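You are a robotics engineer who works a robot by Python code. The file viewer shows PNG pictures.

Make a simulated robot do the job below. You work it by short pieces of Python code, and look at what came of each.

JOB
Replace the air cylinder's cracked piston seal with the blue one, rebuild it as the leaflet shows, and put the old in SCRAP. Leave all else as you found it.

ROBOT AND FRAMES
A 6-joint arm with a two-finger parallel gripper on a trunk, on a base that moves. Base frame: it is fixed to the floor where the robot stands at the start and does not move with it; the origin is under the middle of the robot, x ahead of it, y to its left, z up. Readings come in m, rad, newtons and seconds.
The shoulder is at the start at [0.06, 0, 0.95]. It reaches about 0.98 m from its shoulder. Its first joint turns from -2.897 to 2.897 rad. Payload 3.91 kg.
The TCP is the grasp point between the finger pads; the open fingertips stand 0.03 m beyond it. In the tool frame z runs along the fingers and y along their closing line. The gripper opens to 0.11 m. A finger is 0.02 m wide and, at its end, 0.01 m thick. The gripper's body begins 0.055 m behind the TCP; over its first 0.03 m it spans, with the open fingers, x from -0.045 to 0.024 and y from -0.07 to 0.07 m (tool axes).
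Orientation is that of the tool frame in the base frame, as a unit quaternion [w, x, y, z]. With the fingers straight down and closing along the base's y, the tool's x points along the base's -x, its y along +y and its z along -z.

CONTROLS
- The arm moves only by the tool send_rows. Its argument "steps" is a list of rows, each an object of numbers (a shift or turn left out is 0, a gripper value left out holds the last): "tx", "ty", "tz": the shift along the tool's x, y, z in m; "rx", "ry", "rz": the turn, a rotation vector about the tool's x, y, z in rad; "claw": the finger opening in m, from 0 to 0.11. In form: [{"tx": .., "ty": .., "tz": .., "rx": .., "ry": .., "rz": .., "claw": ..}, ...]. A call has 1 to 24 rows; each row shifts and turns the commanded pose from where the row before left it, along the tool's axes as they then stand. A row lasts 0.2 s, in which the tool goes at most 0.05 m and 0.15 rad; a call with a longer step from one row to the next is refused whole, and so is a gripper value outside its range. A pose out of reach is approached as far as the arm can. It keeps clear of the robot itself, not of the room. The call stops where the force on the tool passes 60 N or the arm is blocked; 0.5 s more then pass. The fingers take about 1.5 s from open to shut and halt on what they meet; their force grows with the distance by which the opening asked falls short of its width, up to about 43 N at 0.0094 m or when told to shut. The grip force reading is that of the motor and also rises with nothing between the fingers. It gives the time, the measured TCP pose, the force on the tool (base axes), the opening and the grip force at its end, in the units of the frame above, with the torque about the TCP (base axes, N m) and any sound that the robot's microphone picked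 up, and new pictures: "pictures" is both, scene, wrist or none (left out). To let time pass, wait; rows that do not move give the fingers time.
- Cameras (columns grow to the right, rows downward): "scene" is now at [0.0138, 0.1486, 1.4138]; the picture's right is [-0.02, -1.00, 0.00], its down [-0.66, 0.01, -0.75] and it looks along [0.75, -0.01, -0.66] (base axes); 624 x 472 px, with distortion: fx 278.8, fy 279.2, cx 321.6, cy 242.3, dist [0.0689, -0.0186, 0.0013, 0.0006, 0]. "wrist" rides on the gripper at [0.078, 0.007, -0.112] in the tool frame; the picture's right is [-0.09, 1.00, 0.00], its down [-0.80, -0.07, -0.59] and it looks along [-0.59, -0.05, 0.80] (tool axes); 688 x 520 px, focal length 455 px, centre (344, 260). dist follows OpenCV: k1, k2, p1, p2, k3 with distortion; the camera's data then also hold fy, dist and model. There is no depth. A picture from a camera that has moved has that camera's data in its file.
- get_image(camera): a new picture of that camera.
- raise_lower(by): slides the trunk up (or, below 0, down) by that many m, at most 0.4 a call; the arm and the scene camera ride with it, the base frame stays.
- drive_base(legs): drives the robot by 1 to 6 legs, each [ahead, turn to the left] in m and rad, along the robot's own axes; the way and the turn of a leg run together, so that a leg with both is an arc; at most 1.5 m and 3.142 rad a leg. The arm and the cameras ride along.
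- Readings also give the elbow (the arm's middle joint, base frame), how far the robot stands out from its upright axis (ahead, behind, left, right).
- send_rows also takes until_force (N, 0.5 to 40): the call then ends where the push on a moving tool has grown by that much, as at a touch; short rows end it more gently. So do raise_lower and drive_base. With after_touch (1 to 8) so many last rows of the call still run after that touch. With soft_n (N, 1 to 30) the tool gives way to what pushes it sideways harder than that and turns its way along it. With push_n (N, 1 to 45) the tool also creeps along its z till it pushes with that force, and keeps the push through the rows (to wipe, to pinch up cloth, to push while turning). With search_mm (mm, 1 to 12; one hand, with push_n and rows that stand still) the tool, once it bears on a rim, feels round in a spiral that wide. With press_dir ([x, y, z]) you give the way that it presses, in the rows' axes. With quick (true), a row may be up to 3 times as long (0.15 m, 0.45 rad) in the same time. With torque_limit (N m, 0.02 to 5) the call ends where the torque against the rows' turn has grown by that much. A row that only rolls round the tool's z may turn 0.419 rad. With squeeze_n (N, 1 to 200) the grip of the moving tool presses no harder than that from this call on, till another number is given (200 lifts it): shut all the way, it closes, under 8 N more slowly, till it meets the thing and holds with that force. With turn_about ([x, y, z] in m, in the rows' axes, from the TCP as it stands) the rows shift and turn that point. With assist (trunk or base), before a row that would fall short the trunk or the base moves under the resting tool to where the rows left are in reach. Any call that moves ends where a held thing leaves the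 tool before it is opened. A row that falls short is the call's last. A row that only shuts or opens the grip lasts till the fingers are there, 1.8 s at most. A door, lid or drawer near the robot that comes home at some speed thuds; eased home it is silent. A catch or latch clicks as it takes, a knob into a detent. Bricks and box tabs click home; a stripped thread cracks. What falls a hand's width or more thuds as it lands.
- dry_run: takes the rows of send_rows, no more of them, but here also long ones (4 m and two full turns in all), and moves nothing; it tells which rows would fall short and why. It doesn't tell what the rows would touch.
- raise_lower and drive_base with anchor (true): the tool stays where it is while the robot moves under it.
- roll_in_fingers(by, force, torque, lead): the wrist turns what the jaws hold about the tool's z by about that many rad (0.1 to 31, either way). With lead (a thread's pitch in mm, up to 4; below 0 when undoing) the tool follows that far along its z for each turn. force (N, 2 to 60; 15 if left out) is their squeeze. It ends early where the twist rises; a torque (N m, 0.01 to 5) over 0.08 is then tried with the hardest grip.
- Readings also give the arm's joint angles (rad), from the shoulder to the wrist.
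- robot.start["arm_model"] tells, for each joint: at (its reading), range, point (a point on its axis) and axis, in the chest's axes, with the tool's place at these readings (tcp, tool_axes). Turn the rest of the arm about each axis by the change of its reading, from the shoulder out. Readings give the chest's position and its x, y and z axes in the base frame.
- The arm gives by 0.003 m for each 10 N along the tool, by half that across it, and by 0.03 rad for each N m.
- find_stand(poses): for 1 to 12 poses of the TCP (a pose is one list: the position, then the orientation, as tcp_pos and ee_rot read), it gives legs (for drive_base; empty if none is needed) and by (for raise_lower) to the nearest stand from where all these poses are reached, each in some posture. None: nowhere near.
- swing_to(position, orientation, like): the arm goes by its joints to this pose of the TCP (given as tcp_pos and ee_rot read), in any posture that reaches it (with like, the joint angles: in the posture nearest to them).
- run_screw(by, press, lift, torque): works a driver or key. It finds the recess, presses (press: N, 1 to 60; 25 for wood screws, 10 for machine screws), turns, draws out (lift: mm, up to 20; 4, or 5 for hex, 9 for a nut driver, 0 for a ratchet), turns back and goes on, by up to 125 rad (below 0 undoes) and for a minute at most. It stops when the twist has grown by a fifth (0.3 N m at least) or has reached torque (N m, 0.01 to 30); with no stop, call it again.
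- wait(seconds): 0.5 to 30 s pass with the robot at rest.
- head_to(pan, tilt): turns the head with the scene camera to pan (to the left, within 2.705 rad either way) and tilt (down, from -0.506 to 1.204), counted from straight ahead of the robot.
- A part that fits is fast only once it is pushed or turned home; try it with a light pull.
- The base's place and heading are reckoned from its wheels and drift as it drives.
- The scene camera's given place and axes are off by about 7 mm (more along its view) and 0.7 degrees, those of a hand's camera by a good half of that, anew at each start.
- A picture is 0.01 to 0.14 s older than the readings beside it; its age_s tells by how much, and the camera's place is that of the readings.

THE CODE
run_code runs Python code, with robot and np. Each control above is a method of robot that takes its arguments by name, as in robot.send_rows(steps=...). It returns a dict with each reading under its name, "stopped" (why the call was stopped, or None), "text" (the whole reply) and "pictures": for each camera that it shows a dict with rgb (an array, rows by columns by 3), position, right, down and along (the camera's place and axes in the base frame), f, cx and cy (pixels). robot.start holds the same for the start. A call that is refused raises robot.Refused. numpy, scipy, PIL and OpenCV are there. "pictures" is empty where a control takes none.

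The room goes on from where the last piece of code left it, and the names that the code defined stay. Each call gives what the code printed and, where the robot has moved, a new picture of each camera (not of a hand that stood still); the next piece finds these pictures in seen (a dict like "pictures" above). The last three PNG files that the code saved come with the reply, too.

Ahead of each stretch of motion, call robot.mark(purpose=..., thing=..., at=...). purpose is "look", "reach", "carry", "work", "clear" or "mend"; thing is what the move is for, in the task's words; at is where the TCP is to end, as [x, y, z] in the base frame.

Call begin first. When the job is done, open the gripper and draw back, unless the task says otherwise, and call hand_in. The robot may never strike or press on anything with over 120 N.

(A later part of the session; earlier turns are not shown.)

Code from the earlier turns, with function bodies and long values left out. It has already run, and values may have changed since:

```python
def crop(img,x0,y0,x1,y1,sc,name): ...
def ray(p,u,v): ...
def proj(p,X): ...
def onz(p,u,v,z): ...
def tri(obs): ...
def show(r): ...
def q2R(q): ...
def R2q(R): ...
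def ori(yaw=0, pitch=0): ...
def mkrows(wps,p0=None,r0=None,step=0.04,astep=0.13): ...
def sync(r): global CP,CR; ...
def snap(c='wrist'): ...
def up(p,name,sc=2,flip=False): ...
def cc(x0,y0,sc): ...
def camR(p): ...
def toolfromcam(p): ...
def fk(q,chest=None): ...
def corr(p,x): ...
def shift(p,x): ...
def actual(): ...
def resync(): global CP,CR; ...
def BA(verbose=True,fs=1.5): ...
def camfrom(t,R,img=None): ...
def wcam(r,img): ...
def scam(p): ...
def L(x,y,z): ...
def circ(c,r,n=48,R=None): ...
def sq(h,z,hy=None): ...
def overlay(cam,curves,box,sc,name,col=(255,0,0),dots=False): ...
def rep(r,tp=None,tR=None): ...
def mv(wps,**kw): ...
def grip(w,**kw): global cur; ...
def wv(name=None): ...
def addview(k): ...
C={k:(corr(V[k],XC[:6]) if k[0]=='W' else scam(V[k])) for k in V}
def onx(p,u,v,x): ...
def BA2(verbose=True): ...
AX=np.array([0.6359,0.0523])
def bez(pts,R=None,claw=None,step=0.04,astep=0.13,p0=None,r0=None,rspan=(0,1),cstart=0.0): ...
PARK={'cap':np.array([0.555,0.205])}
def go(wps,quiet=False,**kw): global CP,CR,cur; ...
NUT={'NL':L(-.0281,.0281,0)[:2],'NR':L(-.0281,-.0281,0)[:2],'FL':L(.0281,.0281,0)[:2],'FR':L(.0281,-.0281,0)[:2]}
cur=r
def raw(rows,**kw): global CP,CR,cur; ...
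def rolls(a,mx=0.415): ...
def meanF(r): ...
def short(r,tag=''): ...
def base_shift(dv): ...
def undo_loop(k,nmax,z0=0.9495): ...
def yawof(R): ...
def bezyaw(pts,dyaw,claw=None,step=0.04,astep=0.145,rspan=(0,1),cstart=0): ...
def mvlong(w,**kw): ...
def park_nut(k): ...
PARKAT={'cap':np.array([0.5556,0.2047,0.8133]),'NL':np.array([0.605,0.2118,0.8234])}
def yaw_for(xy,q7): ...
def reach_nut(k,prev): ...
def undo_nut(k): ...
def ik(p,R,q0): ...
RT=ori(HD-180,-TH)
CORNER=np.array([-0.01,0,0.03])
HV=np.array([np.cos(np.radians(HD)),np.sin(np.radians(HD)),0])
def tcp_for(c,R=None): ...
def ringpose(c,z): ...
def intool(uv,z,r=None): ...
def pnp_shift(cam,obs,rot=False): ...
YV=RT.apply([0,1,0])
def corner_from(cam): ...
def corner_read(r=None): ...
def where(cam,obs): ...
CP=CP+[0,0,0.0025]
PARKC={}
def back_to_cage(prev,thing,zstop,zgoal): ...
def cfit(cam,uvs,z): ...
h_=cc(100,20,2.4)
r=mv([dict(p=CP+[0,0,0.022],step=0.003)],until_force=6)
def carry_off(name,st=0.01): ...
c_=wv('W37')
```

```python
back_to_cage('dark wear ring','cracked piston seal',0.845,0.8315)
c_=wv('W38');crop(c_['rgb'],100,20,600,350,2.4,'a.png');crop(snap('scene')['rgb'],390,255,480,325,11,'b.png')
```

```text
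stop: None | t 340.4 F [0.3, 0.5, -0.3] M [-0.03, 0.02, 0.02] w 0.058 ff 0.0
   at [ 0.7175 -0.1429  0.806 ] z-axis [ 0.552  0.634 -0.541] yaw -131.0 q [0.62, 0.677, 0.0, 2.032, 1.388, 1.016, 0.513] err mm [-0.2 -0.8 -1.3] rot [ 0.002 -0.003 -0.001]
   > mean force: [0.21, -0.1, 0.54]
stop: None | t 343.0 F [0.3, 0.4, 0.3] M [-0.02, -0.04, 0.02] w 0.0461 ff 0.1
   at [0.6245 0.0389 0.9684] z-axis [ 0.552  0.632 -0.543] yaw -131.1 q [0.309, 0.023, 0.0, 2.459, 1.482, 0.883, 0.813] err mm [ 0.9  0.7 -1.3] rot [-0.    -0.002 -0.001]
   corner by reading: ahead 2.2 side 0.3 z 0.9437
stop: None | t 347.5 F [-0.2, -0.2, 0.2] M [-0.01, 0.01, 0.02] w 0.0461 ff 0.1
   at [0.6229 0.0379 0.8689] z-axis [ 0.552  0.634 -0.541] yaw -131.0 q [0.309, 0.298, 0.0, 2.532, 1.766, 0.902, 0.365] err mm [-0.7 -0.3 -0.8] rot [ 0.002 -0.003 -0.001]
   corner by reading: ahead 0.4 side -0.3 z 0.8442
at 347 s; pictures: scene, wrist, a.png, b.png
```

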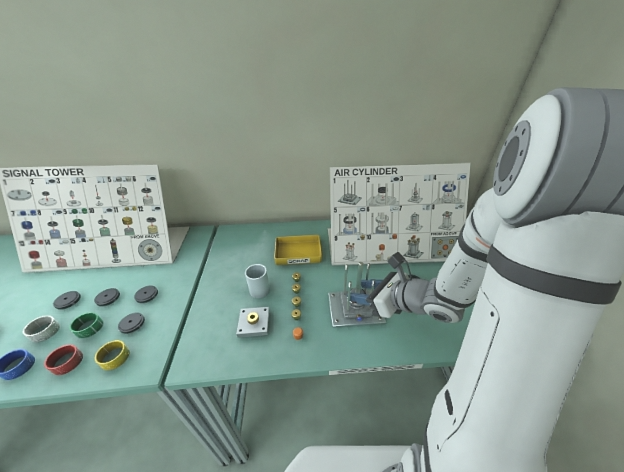

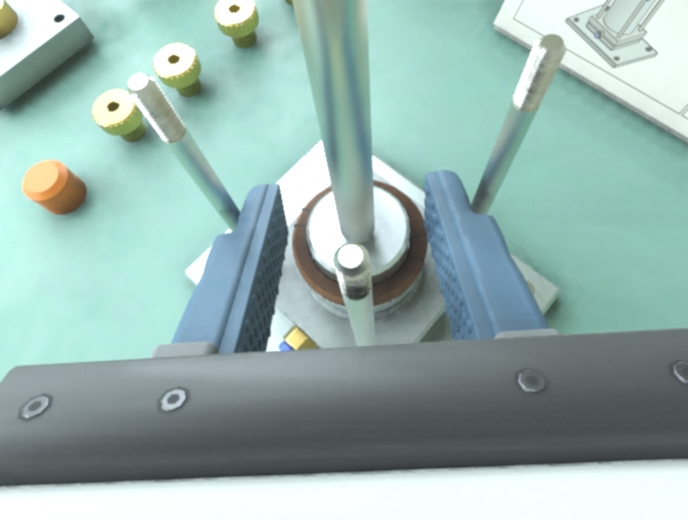

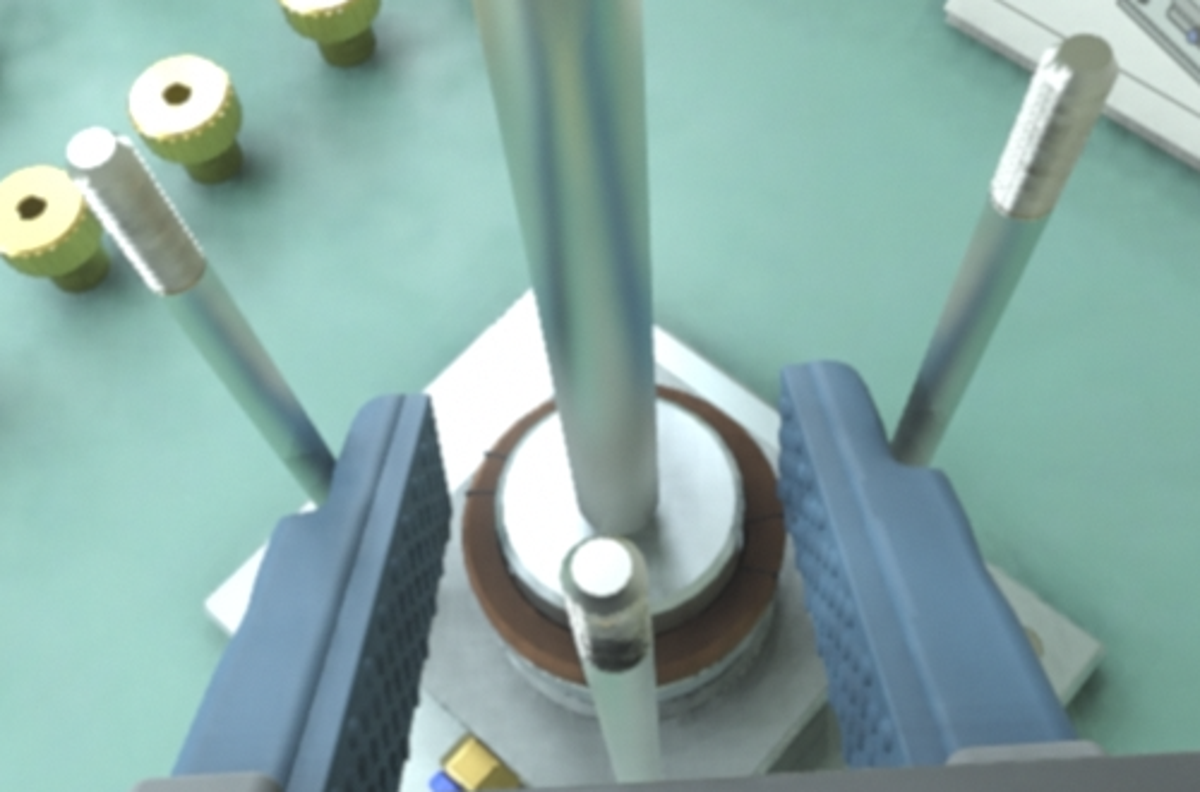

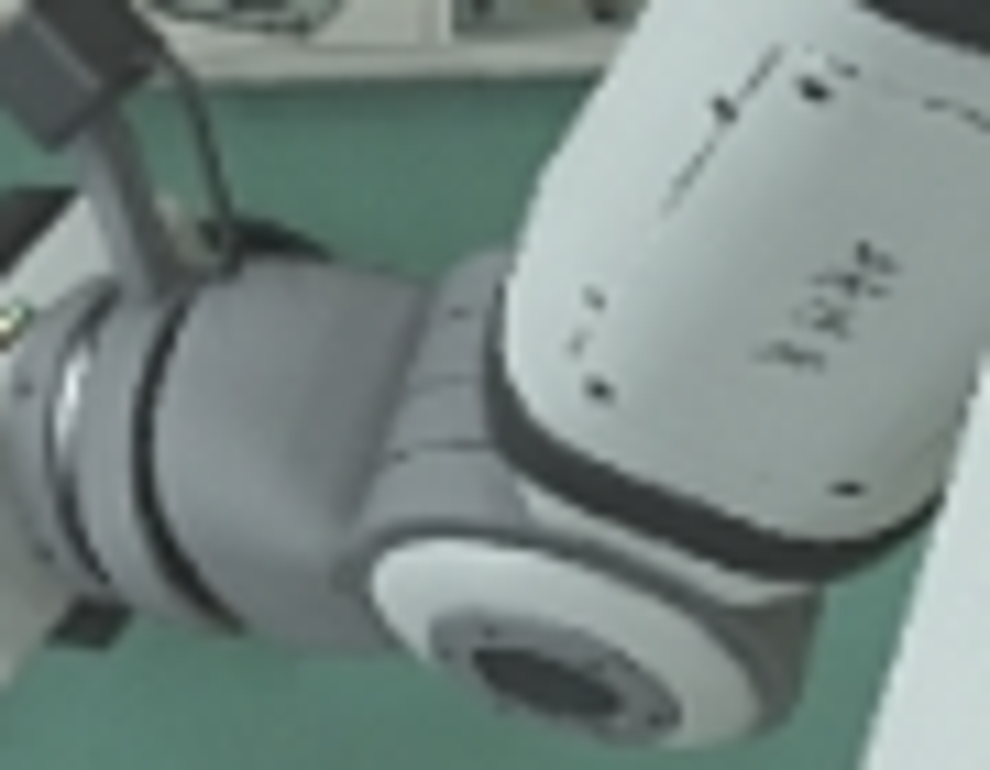

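```python
h_=cc(100,20,2.4)
c2,cn=where(C['W38'],[([*NUT['NL'],0.922],h_(92,149)),([*NUT['FR'],0.922],h_(1085,54)),([*NUT['NR'],0.922],h_(602,567))])
for z in(0.832,0.834,0.836):
    print(z,'seal',cfit(c2,[h_(*uv) for uv in[(463,530),(490,450),(545,402),(665,386),(745,428),(785,520),(770,605),(680,678),(560,676),(490,620)]],z))
overlay(c2,[circ([*AX,z],0.0245) for z in(0.838,0.830,0.823)]+[circ([*AX,0.847],0.017),circ([*AX,0.838],0.018)],(280,170,440,330),6.5,'a.png',dots=True)
```

```text
shift mm [-0.6  0.3  0.  -0.5 -0.3 -0.3] res [ 0.   0.1  0.1 -0.  -0.2 -0.1]
   corner by picture: ahead 0.2 side -0.8 z 0.8442
0.832 seal (array([0.637 , 0.0539, 0.0258]), 'ahead 1.9 side -0.3', 0.0006)
0.834 seal (array([0.6364, 0.0532, 0.0255]), 'ahead 1.1 side -0.2', 0.0006)
0.836 seal (array([0.6359, 0.0526, 0.0252]), 'ahead 0.2 side -0.2', 0.0006)
at 347 s; pictures: a.png
```

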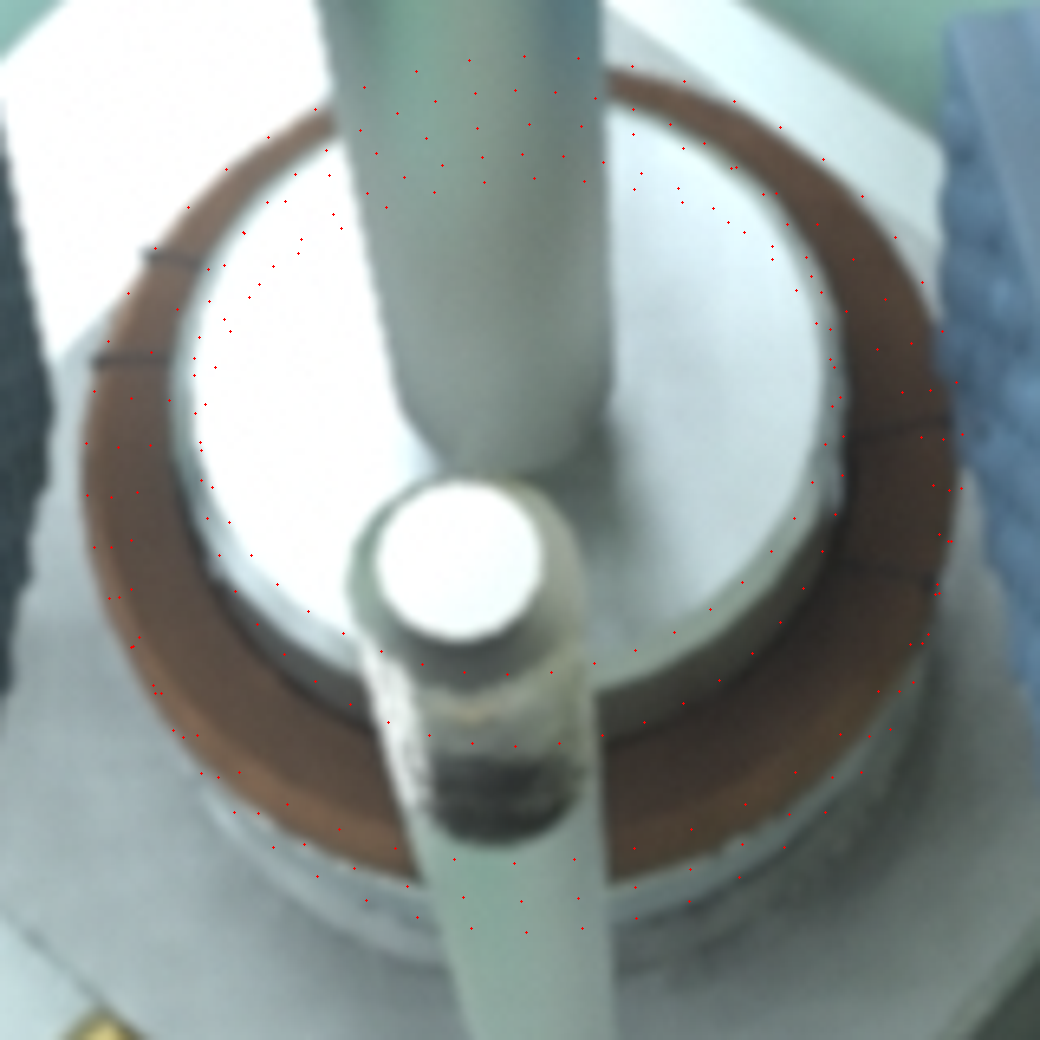

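```python
p1=CP+0.0007*HV+0.0006*YV
r=mv([dict(p=p1,claw=0.0517,n=2),dict(p=p1+[0,0,-0.0127],step=0.0025)],until_force=5);corner_read()
c_=wv('W39');crop(c_['rgb'],80,0,600,350,2.3,'a.png')
```

```text
stop: None | t 349.6 F [2.0, 0.0, 0.9] M [0.05, 0.02, -0.06] w 0.0518 ff 0.1
   at [0.624  0.0371 0.8548] z-axis [ 0.553  0.631 -0.544] yaw -131.2 q [0.311, 0.34, 0.0, 2.534, 1.799, 0.913, 0.311] err mm [-0.5 -1.2 -2.2] rot [ 0.    -0.001 -0.004]
   corner by reading: ahead 0.5 side 1.1 z 0.8301
at 350 s; pictures: scene, wrist, a.png
```

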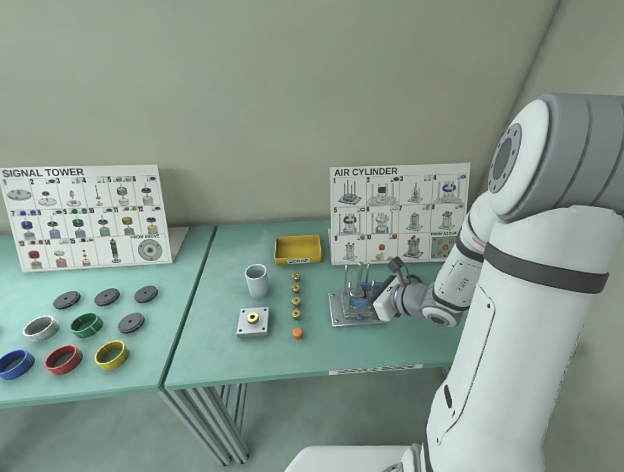

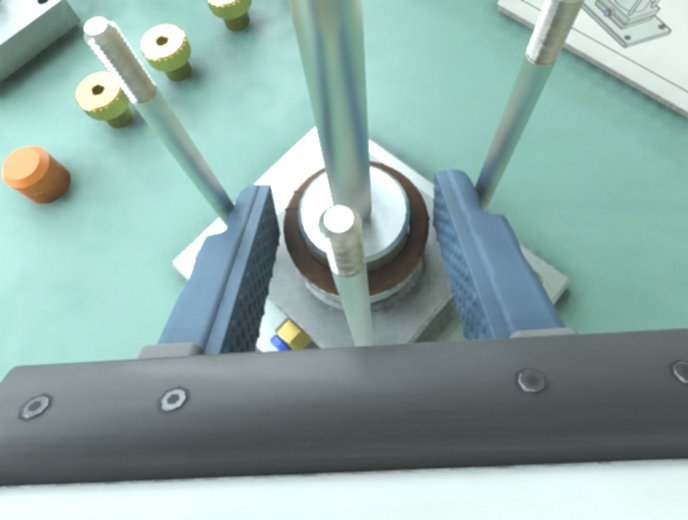

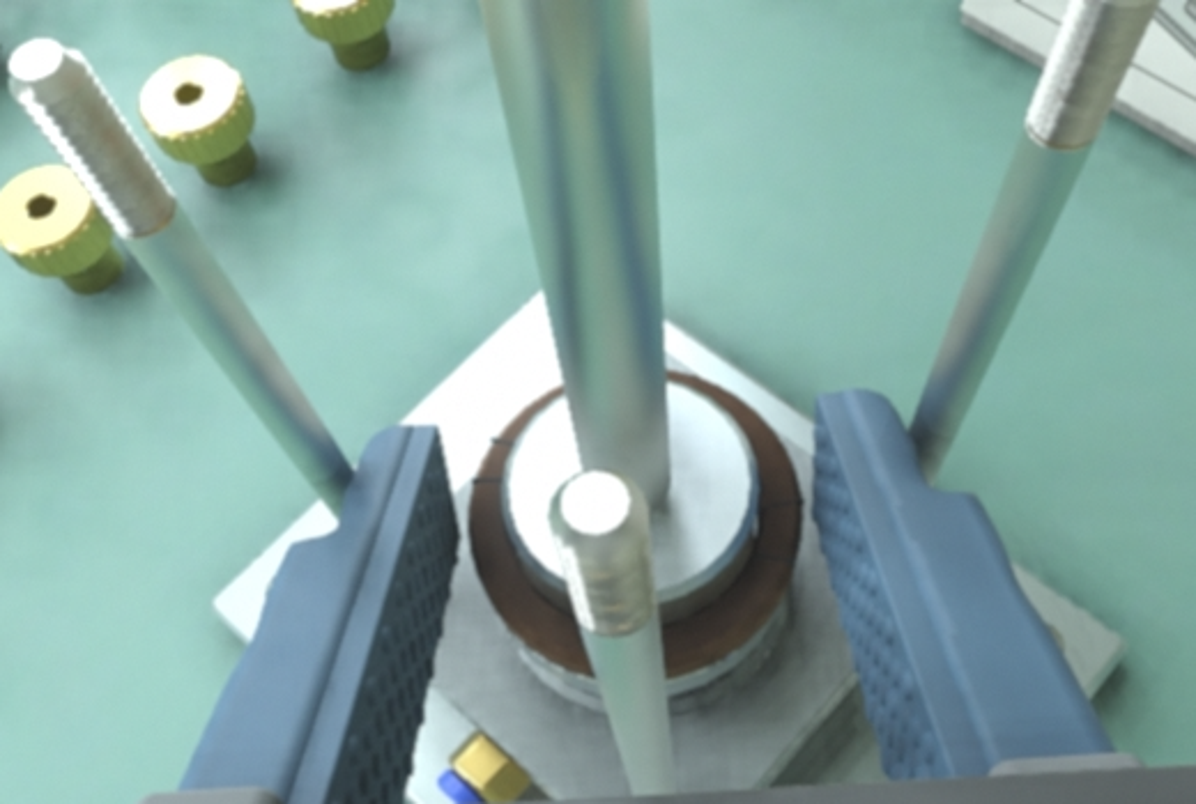

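```python
h_=cc(80,0,2.3)
c2,cn=where(C['W39'],[([*NUT['NL'],0.922],h_(36,60)),([*NUT['NR'],0.922],h_(595,502))])
r=grip(0.0445);corner_read()
SEALG=CP.copy()
c_=wv('W40')
robot.mark(purpose='work',thing='cracked piston seal',at=list(CP+[0,0,0.02]))
r=mv([dict(p=CP+[0,0,0.006],step=0.002),dict(p=CP+[0,0,0.006],n=2)],until_force=8);corner_read()
c_=wv('W41');crop(c_['rgb'],80,0,600,350,2.3,'a.png');crop(snap('scene')['rgb'],330,255,410,325,13,'b.png')
```

```text
shift mm [-1.5 -0.   1.1  0.2  0.1 -0.1] res [-0. -0. -0.  0.]
   corner by picture: ahead -0.5 side -0.1 z 0.8312
stop: None | t 350.2 F [-0.9, -1.7, 1.2] M [-0.02, -0.06, -0.02] w 0.0489 ff 17.8
   at [0.6233 0.0375 0.8562] z-axis [ 0.547  0.638 -0.542] yaw -130.6 q [0.309, 0.342, 0.0, 2.531, 1.791, 0.915, 0.312] err mm [-1.2 -0.8 -0.8] rot [ 0.002 -0.002  0.007]
   > mean force: [0.68, -1.4, 0.81]
   corner by reading: ahead 0.4 side 0.1 z 0.8315
stop: None | t 351.4 F [-0.3, 0.9, -0.4] M [0.0, 0.01, -0.02] w 0.0489 ff 18.1
   at [0.624  0.0384 0.8613] z-axis [ 0.547  0.638 -0.542] yaw -130.6 q [0.311, 0.325, 0.0, 2.529, 1.775, 0.911, 0.337] err mm [-0.5  0.1 -1.7] rot [ 0.002 -0.002  0.007]
   > mean force: [-0.19, -0.34, -0.52]
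   corner by reading: ahead 1.5 side 0.0 z 0.8366
at 351 s; pictures: scene, wrist, a.png, b.png
```

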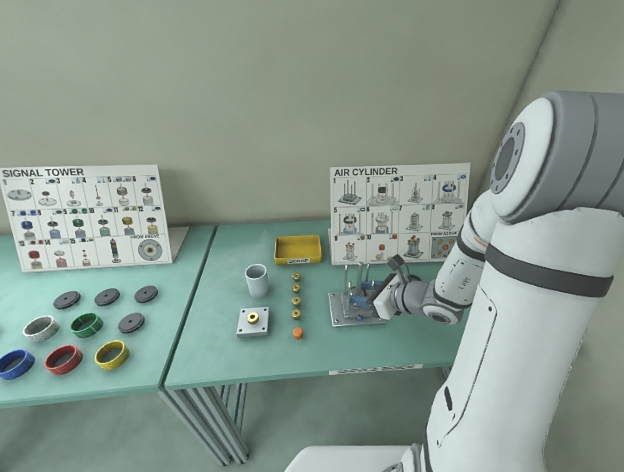

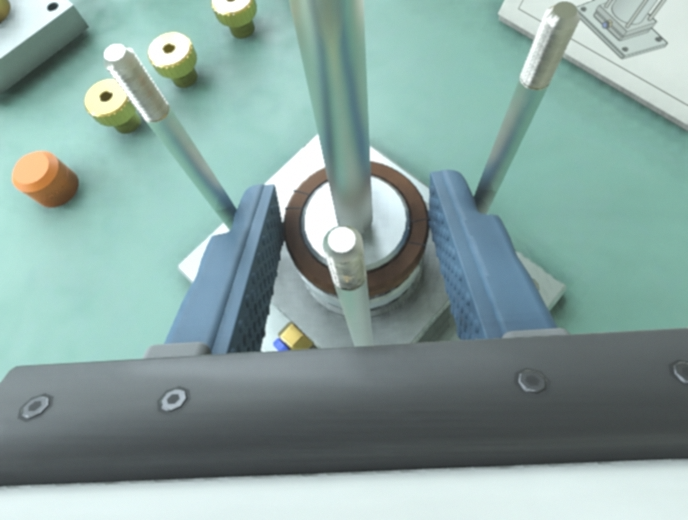

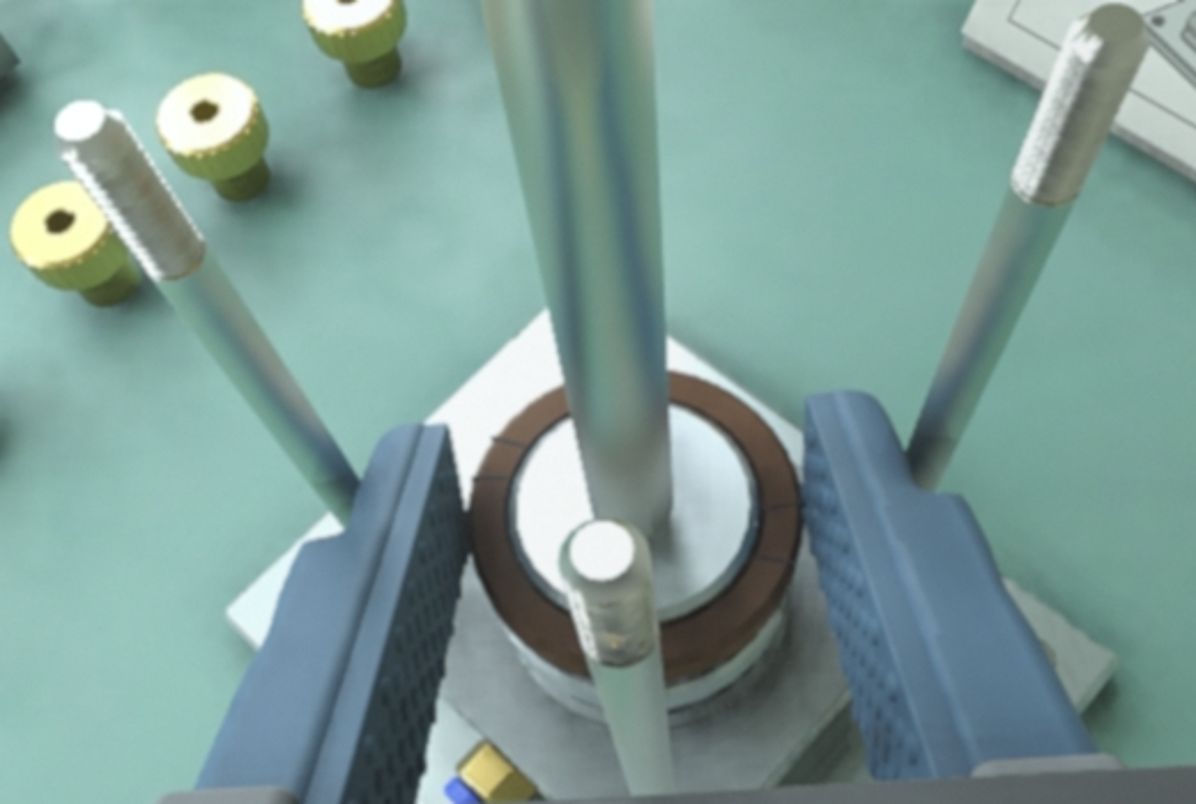

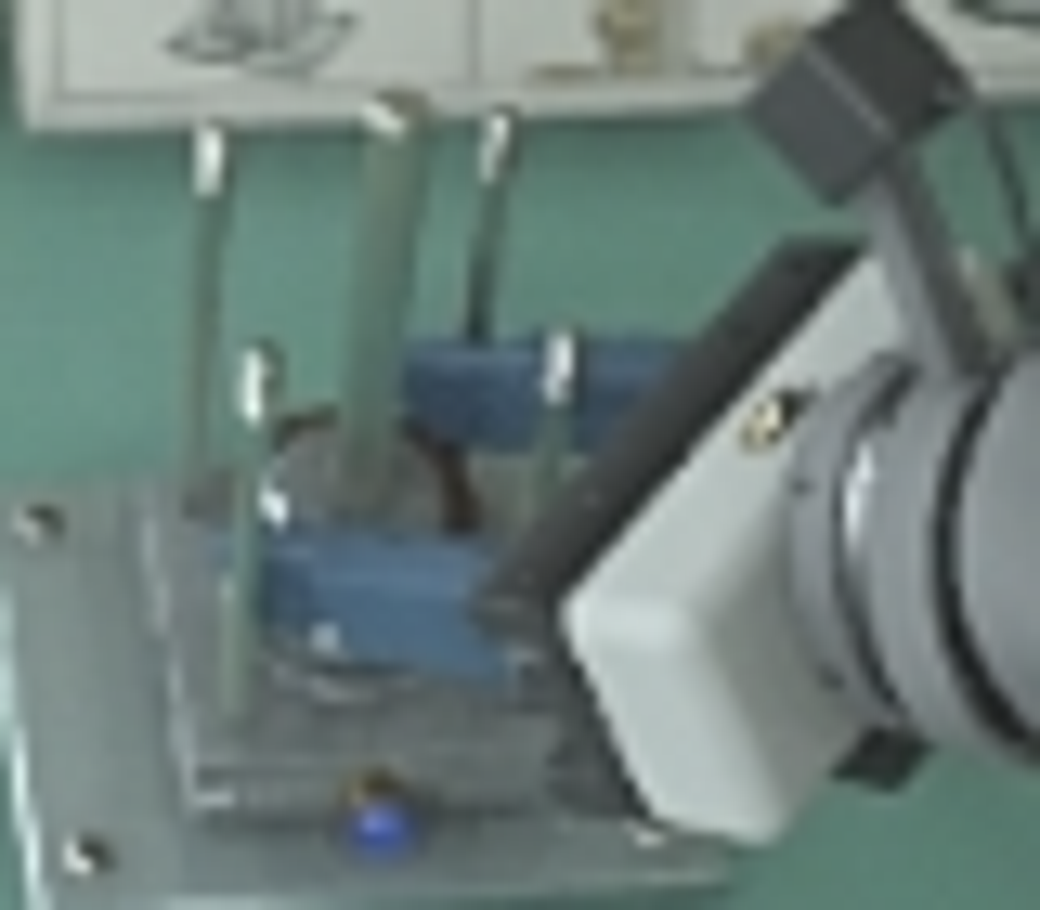

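```python
robot.mark(purpose='carry',thing='cracked piston seal',at=[0.84,0.20,0.82])
r=mv([dict(p=CP+[0,0,0.015],step=0.004),dict(p=[CP[0],CP[1],ringpose(AX,0.966)[2]],step=0.012)]);corner_read()
c_=wv('W42');S42=scam(snap('scene'))
crop(S42['rgb'],265,225,335,275,14,'a.png');crop(C['W7']['rgb'],440,215,640,345,5,'b.png');crop(c_['rgb'],200,0,560,350,3,'c.png')
```

```text
stop: None | t 354.7 F [-0.1, 0.0, -0.2] M [-0.03, -0.02, -0.01] w 0.0489 ff 17.4
   at [0.6236 0.0375 0.9904] z-axis [ 0.547  0.638 -0.542] yaw -130.6 q [0.309, -0.024, 0.0, 2.429, 1.414, 0.899, 0.911] err mm [-0.9 -0.8 -0.3] rot [ 0.002 -0.002  0.007]
   corner by reading: ahead 0.6 side 0.3 z 0.9657
at 355 s; pictures: scene, wrist, a.png, b.png, c.png
```

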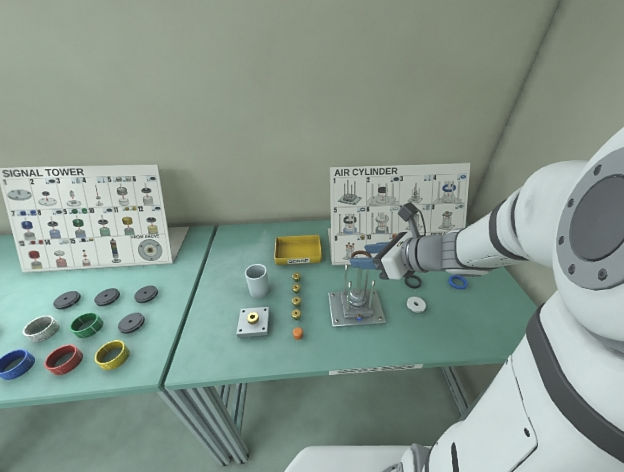

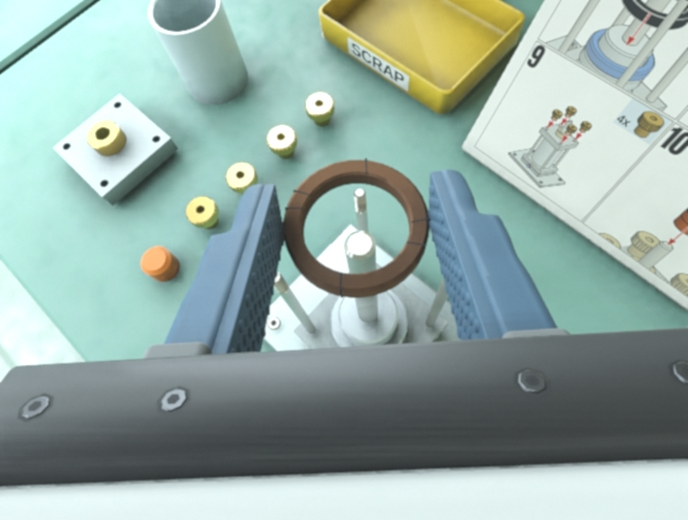

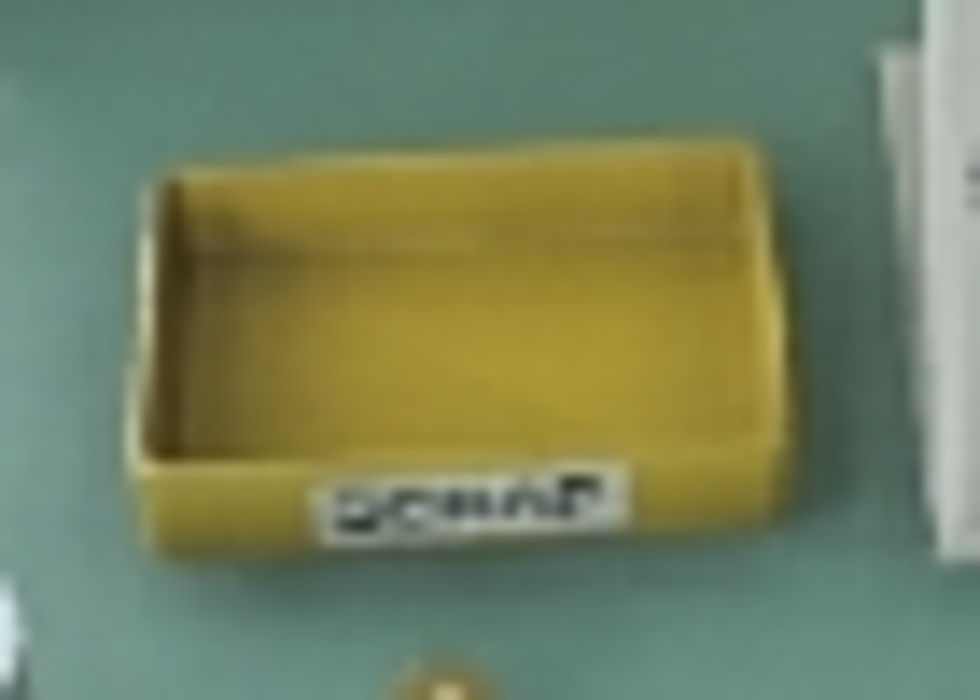

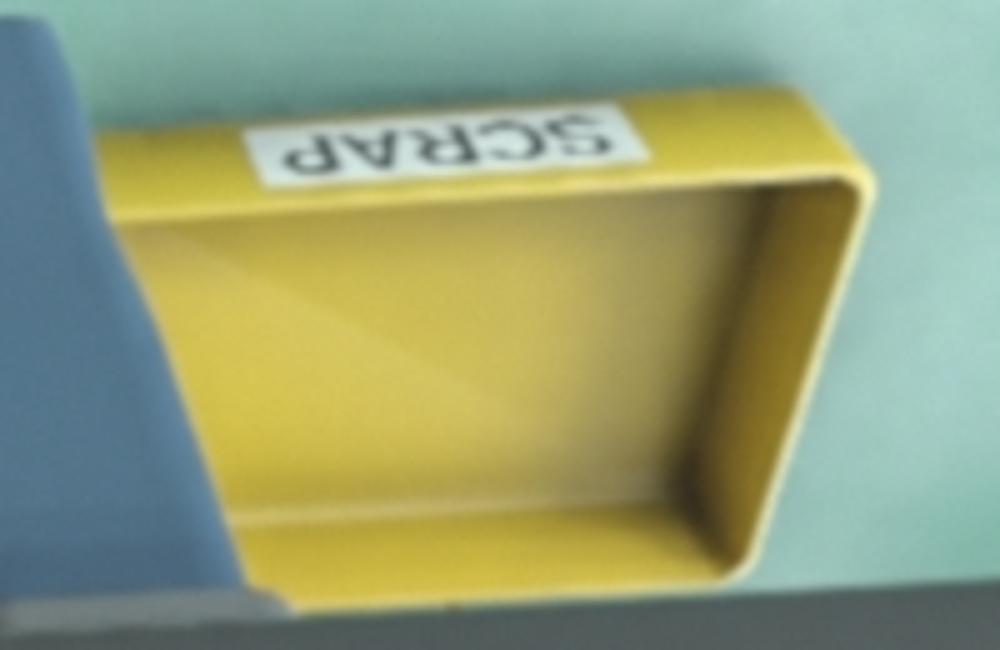

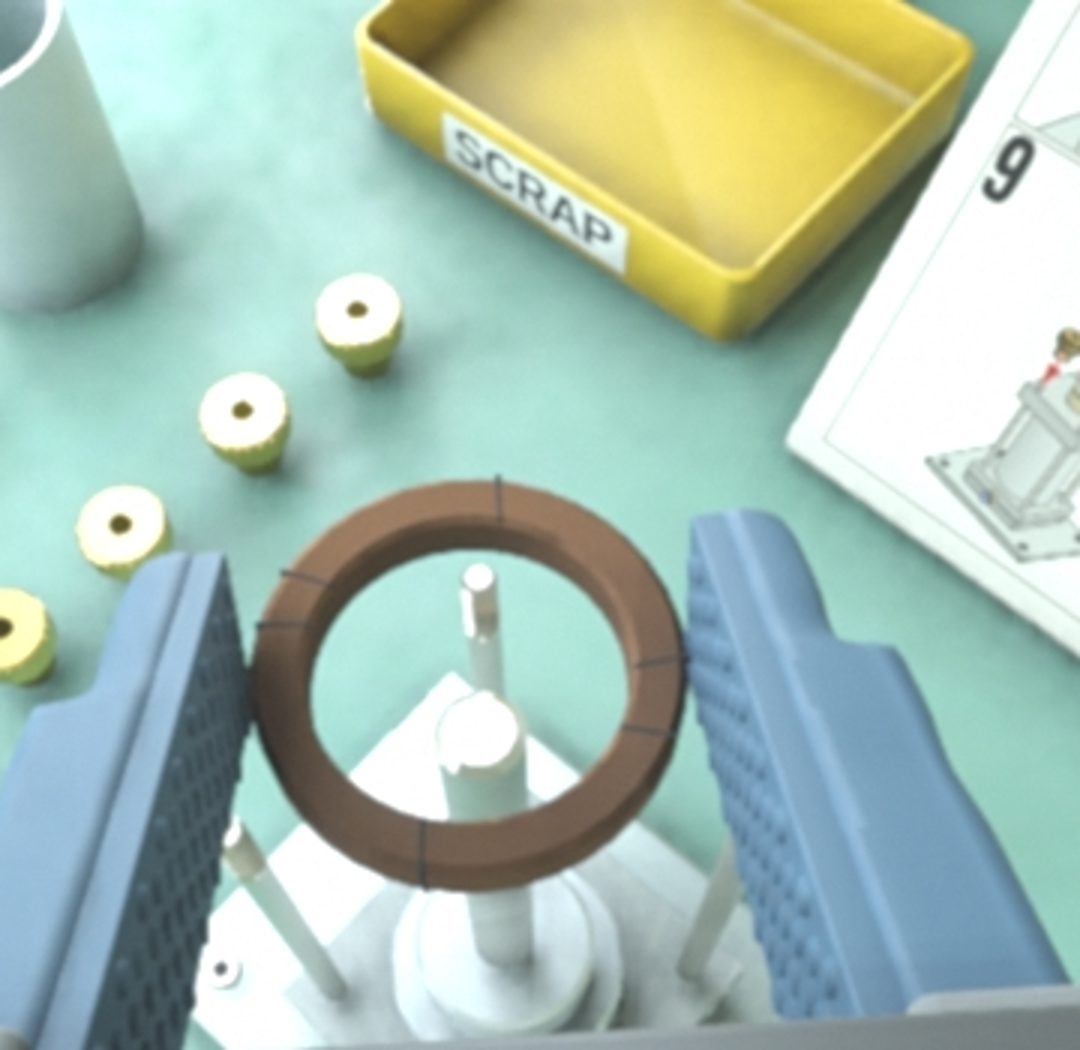

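```python
s_=cc(265,225,14);w7=cc(440,215,5);w42=cc(200,0,3)
TR={'NL':tri([(S42,*s_(140,465)),(C['W7'],*w7(868,178)),(C['W42'],*w42(362,35))]),
'NR':tri([(S42,*s_(785,438)),(C['W42'],*w42(738,275))]),
'FR':tri([(S42,*s_(752,142)),(C['W42'],*w42(970,48))]),
'FL':tri([(S42,*s_(158,175)),(C['W7'],*w7(740,577))])}
for k in TR:print(k,TR[k])
TCEN=np.mean([TR[k][0] for k in TR],0);print(TCEN)
# obstacle points
def seg(a,b,n=12): return np.linspace(a,b,n)
OB={}
OB['cage']=np.vstack([seg([*NUT[k],0.81],[*NUT[k],0.925]) for k in NUT]+[seg([*AX,0.85],[*AX,0.956])])
OB['leaflet']=np.vstack([seg([0.797+dx,0.112-dy,0.78],[0.925+dx,0.12-dy,1.045],30) for dx,dy in[(0,0),(0.003,0.04),(0.006,0.08),(0.01,0.15),(0.02,0.3),(0.028,0.42)]])
OB['nuts']=np.vstack([circ([*PARKAT[k][:2],0.803],0.012,8) for k in('NL','NR','FL','FR','cap')])
OB['barrel']=circ([*PARKAT['barrel'][:2],0.862],0.029,12)
rim=[TR[k][0] for k in('NL','NR','FR','FL','NL')];OB['tray']=np.vstack([seg(rim[i],rim[i+1]) for i in range(4)])
def handdist(p,R,P,w=0.06):
    Q=R.inv().apply(P-p)
    def box(lo,hi): return np.linalg.norm(np.maximum(np.maximum(np.array(lo)-Q,Q-np.array(hi)),0),axis=1)
    ds=[box([-.045,-.072,-.125],[.028,.072,-.055]),box([-.01,w/2,-.055],[.01,w/2+.015,.03]),box([-.01,-w/2-.015,-.055],[.01,-w/2,.03]),box([.03,-.02,-.15],[.11,.03,-.10]),box([-.06,-.06,-.27],[.06,.06,-.125])]
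    return np.min(ds)
def check(w,wd=0.06,skip=()):
    q=np.array(cur['joint angles']);mins={k:9 for k in OB if k not in skip};qs=[]
    for wp in w:
        for k in mins: mins[k]=min(mins[k],handdist(np.array(wp['p']),wp['R'],OB[k],wd))
        q,er=ik(wp['p'],wp['R'],q);qs.append(np.r_[q,er])
    qs=np.array(qs);print(len(w),{k:round(v,3) for k,v in mins.items()},'\n q min',qs.min(0).round(2),'max',qs.max(0).round(3))
for hd,th in[(49,40),(30,38),(15,35),(4,35)]:
    Rs=ori(hd-180,-th);pe=tcp_for([TCEN[0]+0.005,TCEN[1],0.797],Rs)
    w=bez([CP+[0.01,0.01,0.04],pe+[-0.04,0,0.22],pe+[0,0,0.08],pe],Rs,rspan=(0.1,0.8));print(hd,th,pe);check(w[2:])
```

```text
NL (array([0.8084, 0.2923, 0.8066]), [array([0.1, 0.3]), array([-0.6,  0.6]), array([-0.4, -1.1])])
NR (array([0.8151, 0.1466, 0.8088]), [array([-0.1, -0.2]), array([-0.1,  0.7])])
FR (array([0.9203, 0.1536, 0.8089]), [array([0. , 0.2]), array([ 0.4, -0.9])])
FL (array([0.9126, 0.3003, 0.8065]), [array([0. , 0.2]), array([0.2, 0.6])])
[0.8641 0.2232 0.8077]
49 40 [0.8615 0.2144 0.8264]
9 {'cage': 0.053, 'leaflet': 0.0, 'nuts': 0.039, 'barrel': 0.095, 'tray': 0.005} 
 q min [-0.2   0.08  0.    1.69  1.    0.43  1.22  0.  ] max [0.045 0.703 0.    2.19  1.339 0.696 1.669 0.   ]
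30 38 [0.8599 0.2179 0.8268]
9 {'cage': 0.058, 'leaflet': 0.004, 'nuts': 0.046, 'barrel': 0.072, 'tray': 0.013} 
 q min [-0.28  0.05  0.    1.74  0.63  0.17  1.27  0.  ] max [0.019 0.669 0.    2.213 1.368 0.619 2.331 0.   ]
15 35 [0.8604 0.2209 0.8273]
9 {'cage': 0.06, 'leaflet': 0.024, 'nuts': 0.058, 'barrel': 0.054, 'tray': 0.023} 
 q min [-0.35  0.04  0.    1.71 -0.33  0.15  1.33  0.  ] max [-0.004  0.671  0.     2.224  1.373  0.557  3.536  0.   ]
4 35 [0.8601 0.2226 0.8273]
9 {'cage': 0.059, 'leaflet': 0.034, 'nuts': 0.06, 'barrel': 0.047, 'tray': 0.028} 
 q min [-0.39  0.03  0.    1.7  -0.81  0.19  1.35  0.  ] max [-0.02   0.68   0.     2.237  1.402  0.514  4.2    0.   ]
at 355 s; pictures: none, as the robot has not moved
```

```python
for hd,th,yy in[(49,25,0.245),(40,25,0.245),(35,20,0.24),(30,25,0.24),(25,25,0.235)]:
    Rs=ori(hd-180,-th);pe=tcp_for([TCEN[0]-0.005,yy,0.803],Rs)
    w=bez([CP+[0.0,0.02,0.04],pe+[-0.07,0.02,0.2],pe+[0,0,0.08],pe],Rs,rspan=(0.1,0.8),step=0.035);print(hd,th,pe);check(w[2:])
```

```text
49 25 [0.8567 0.2423 0.8344]
10 {'cage': 0.057, 'leaflet': 0.015, 'nuts': 0.065, 'barrel': 0.074, 'tray': 0.008} 
 q min [-0.3   0.02  0.    1.52  0.38  0.55  1.3   0.  ] max [0.005 0.726 0.    2.233 1.273 0.654 2.326 0.   ]
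40 25 [0.8563 0.2427 0.8344]
10 {'cage': 0.057, 'leaflet': 0.024, 'nuts': 0.069, 'barrel': 0.064, 'tray': 0.007} 
 q min [-0.32  0.02  0.    1.55  0.28  0.49  1.32  0.  ] max [-0.003  0.712  0.     2.242  1.286  0.628  2.563  0.   ]
35 20 [0.8584 0.2395 0.8346]
10 {'cage': 0.059, 'leaflet': 0.027, 'nuts': 0.077, 'barrel': 0.064, 'tray': 0.009} 
 q min [-0.34  0.01  0.    1.48  0.15  0.5   1.38  0.  ] max [-0.01   0.733  0.     2.235  1.249  0.691  2.77   0.   ]
30 25 [0.856  0.2382 0.8344]
10 {'cage': 0.057, 'leaflet': 0.028, 'nuts': 0.071, 'barrel': 0.058, 'tray': 0.01} 
 q min [-0.34  0.01  0.    1.57  0.15  0.43  1.34  0.  ] max [-0.009  0.699  0.     2.251  1.301  0.601  2.849  0.   ]
25 25 [0.8558 0.2335 0.8344]
10 {'cage': 0.057, 'leaflet': 0.028, 'nuts': 0.072, 'barrel': 0.057, 'tray': 0.013} 
 q min [-0.35  0.01  0.    1.58  0.07  0.41  1.35  0.  ] max [-0.011  0.694  0.     2.255  1.308  0.589  2.996  0.   ]
at 355 s; pictures: none, as the robot has not moved
```

```python
Rs=ori(40-180,-25);pe=tcp_for([TCEN[0]-0.005,0.236,0.806],Rs)
w=bez([CP+[0.0,0.02,0.04],pe+[-0.07,0.03,0.2],pe+[0,0,0.08],pe],Rs,rspan=(0.1,0.8),step=0.03);check(w[2:])
robot.mark(purpose='carry',thing='cracked piston seal',at=list(pe+[0,0,-0.012]))
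r=mv(w)
r=mv([dict(p=pe+[0,0,-0.014],step=0.002)],until_force=2)
c_=wv('W43')
```

```text
12 {'cage': 0.057, 'leaflet': 0.016, 'nuts': 0.069, 'barrel': 0.07, 'tray': 0.015} 
 q min [-0.31 -0.01  0.    1.56  0.29  0.5   1.24  0.  ] max [0.042 0.702 0.    2.278 1.329 0.671 2.539 0.   ]
stop: None | t 357.9 F [0.0, -0.2, -0.1] M [0.0, -0.01, -0.01] w 0.0489 ff 17.9
   at [0.8552 0.2345 0.8345] z-axis [ 0.326  0.273 -0.905] yaw -139.9 q [-0.304, 0.705, 0.0, 1.566, 0.351, 0.49, 2.466] err mm [-1.1  0.8 -2.9] rot [ 0.001 -0.003  0.002]
stop: stopped in row 5: the force on the tool changed by as much as was asked; the commanded pose now lies on the row's line, as far along as the tool got | t 359.5 F [0.6, -0.8, 1.2] M [0.02, -0.01, 0.05] w 0.0489 ff 18.0
   at [0.8562 0.2352 0.8285] z-axis [ 0.324  0.272 -0.906] yaw -139.9 q [-0.304, 0.716, 0.0, 1.567, 0.36, 0.478, 2.457] err mm [-0.1  1.5  5.1] rot [-0.    -0.001  0.002]
at 359 s; pictures: scene, wrist
```

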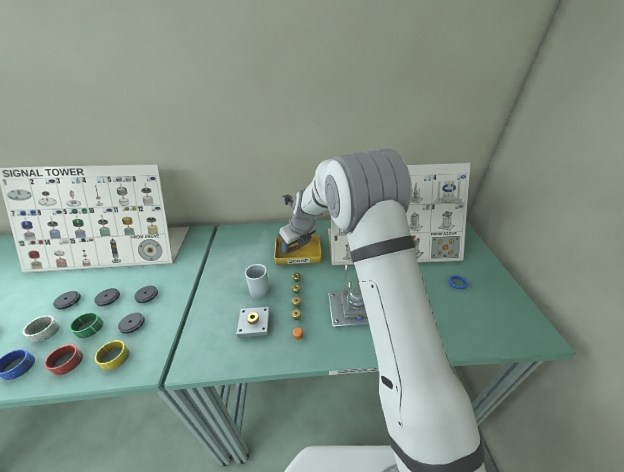

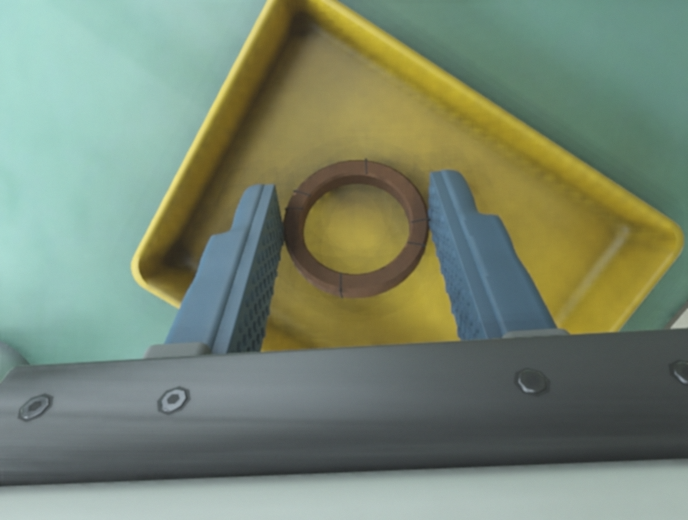

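```python
BLUE=np.array([0.7244,-0.258])
pb=ringpose(BLUE,0.805)
w=bez([CP+[-0.03,0.01,0.22],[0.62,0.12,1.16],[0.66,-0.27,1.10],pb+[0,0,0.12],pb],RT,rspan=(0.12,0.7),step=0.04);check(w[1:])
robot.mark(purpose='clear',thing='cracked piston seal',at=list(CP+[-0.02,0,0.1]))
r=grip(0.062)
c_=wv('W44');crop(c_['rgb'],120,0,600,350,2,'b.png')
```

```text
21 {'cage': 0.1, 'leaflet': 0.036, 'nuts': 0.101, 'barrel': 0.095, 'tray': 0.064} 
 q min [-0.31  0.02  0.    1.59  0.3   0.59  0.7   0.  ] max [0.818 0.753 0.    2.026 1.131 1.264 2.535 0.   ]
stop: None | t 360.1 F [0.0, -0.7, 0.2] M [0.0, 0.0, 0.02] w 0.0619 ff 0.0
   at [0.856  0.2353 0.8287] z-axis [ 0.324  0.272 -0.906] yaw -139.9 q [-0.304, 0.714, 0.0, 1.567, 0.36, 0.48, 2.457] err mm [-0.3  1.6  0.2] rot [-0.    -0.001  0.002]
   > mean force: [-0.15, 0.04, 0.18]
at 360 s; pictures: scene, wrist, b.png
```

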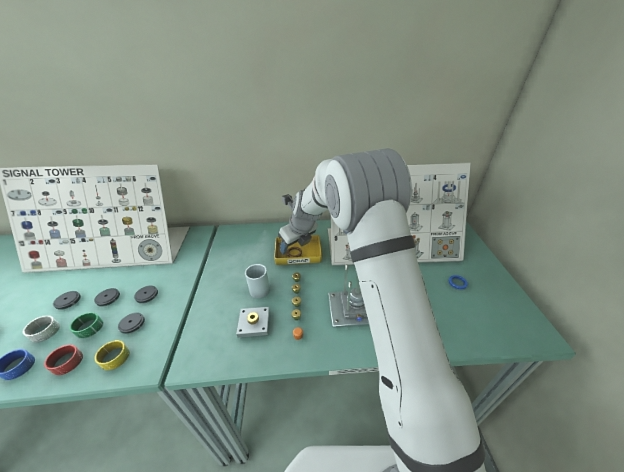

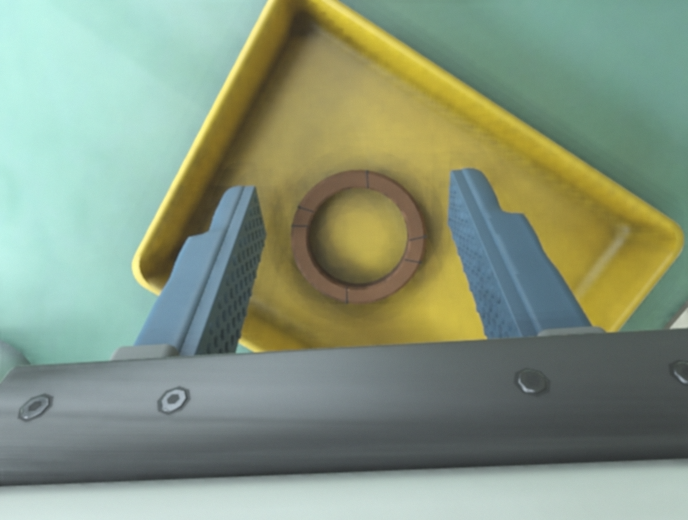

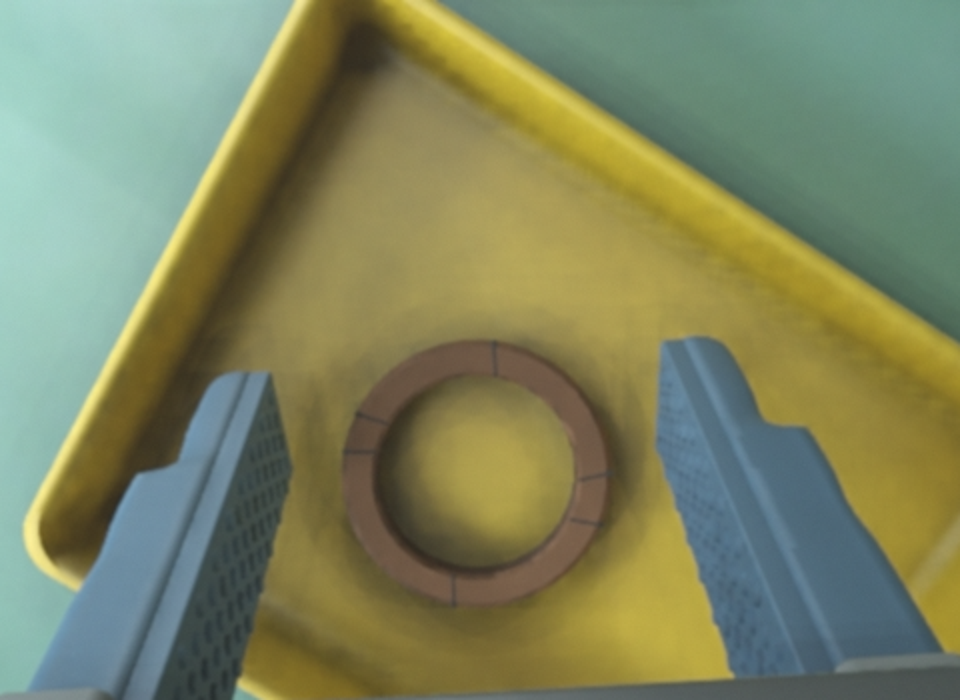

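```python
robot.mark(purpose='reach',thing='blue seal',at=list(ringpose(BLUE,0.781)))
w[-1]['p']=pb+[0,0,0.006];w.append(dict(p=pb,R=RT,n=1))
r=mv(w)
c_=wv('W45');overlay(c_,[circ([*BLUE,0.787],0.0248),circ([*BLUE,0.787],0.0185)],(230,130,490,350),4,'a.png',dots=True)
```

```text
stop: None | t 365.1 F [0.7, -0.3, 0.4] M [-0.05, -0.04, 0.04] w 0.0619 ff 0.0
   at [ 0.7136 -0.2714  0.8289] z-axis [ 0.546  0.633 -0.548] yaw -130.8 q [0.813, 0.752, 0.0, 1.749, 1.131, 1.171, 0.702] err mm [ 1.5  0.7 -0.8] rot [-0.003  0.003  0.003]
at 365 s; pictures: scene, wrist, a.png
```

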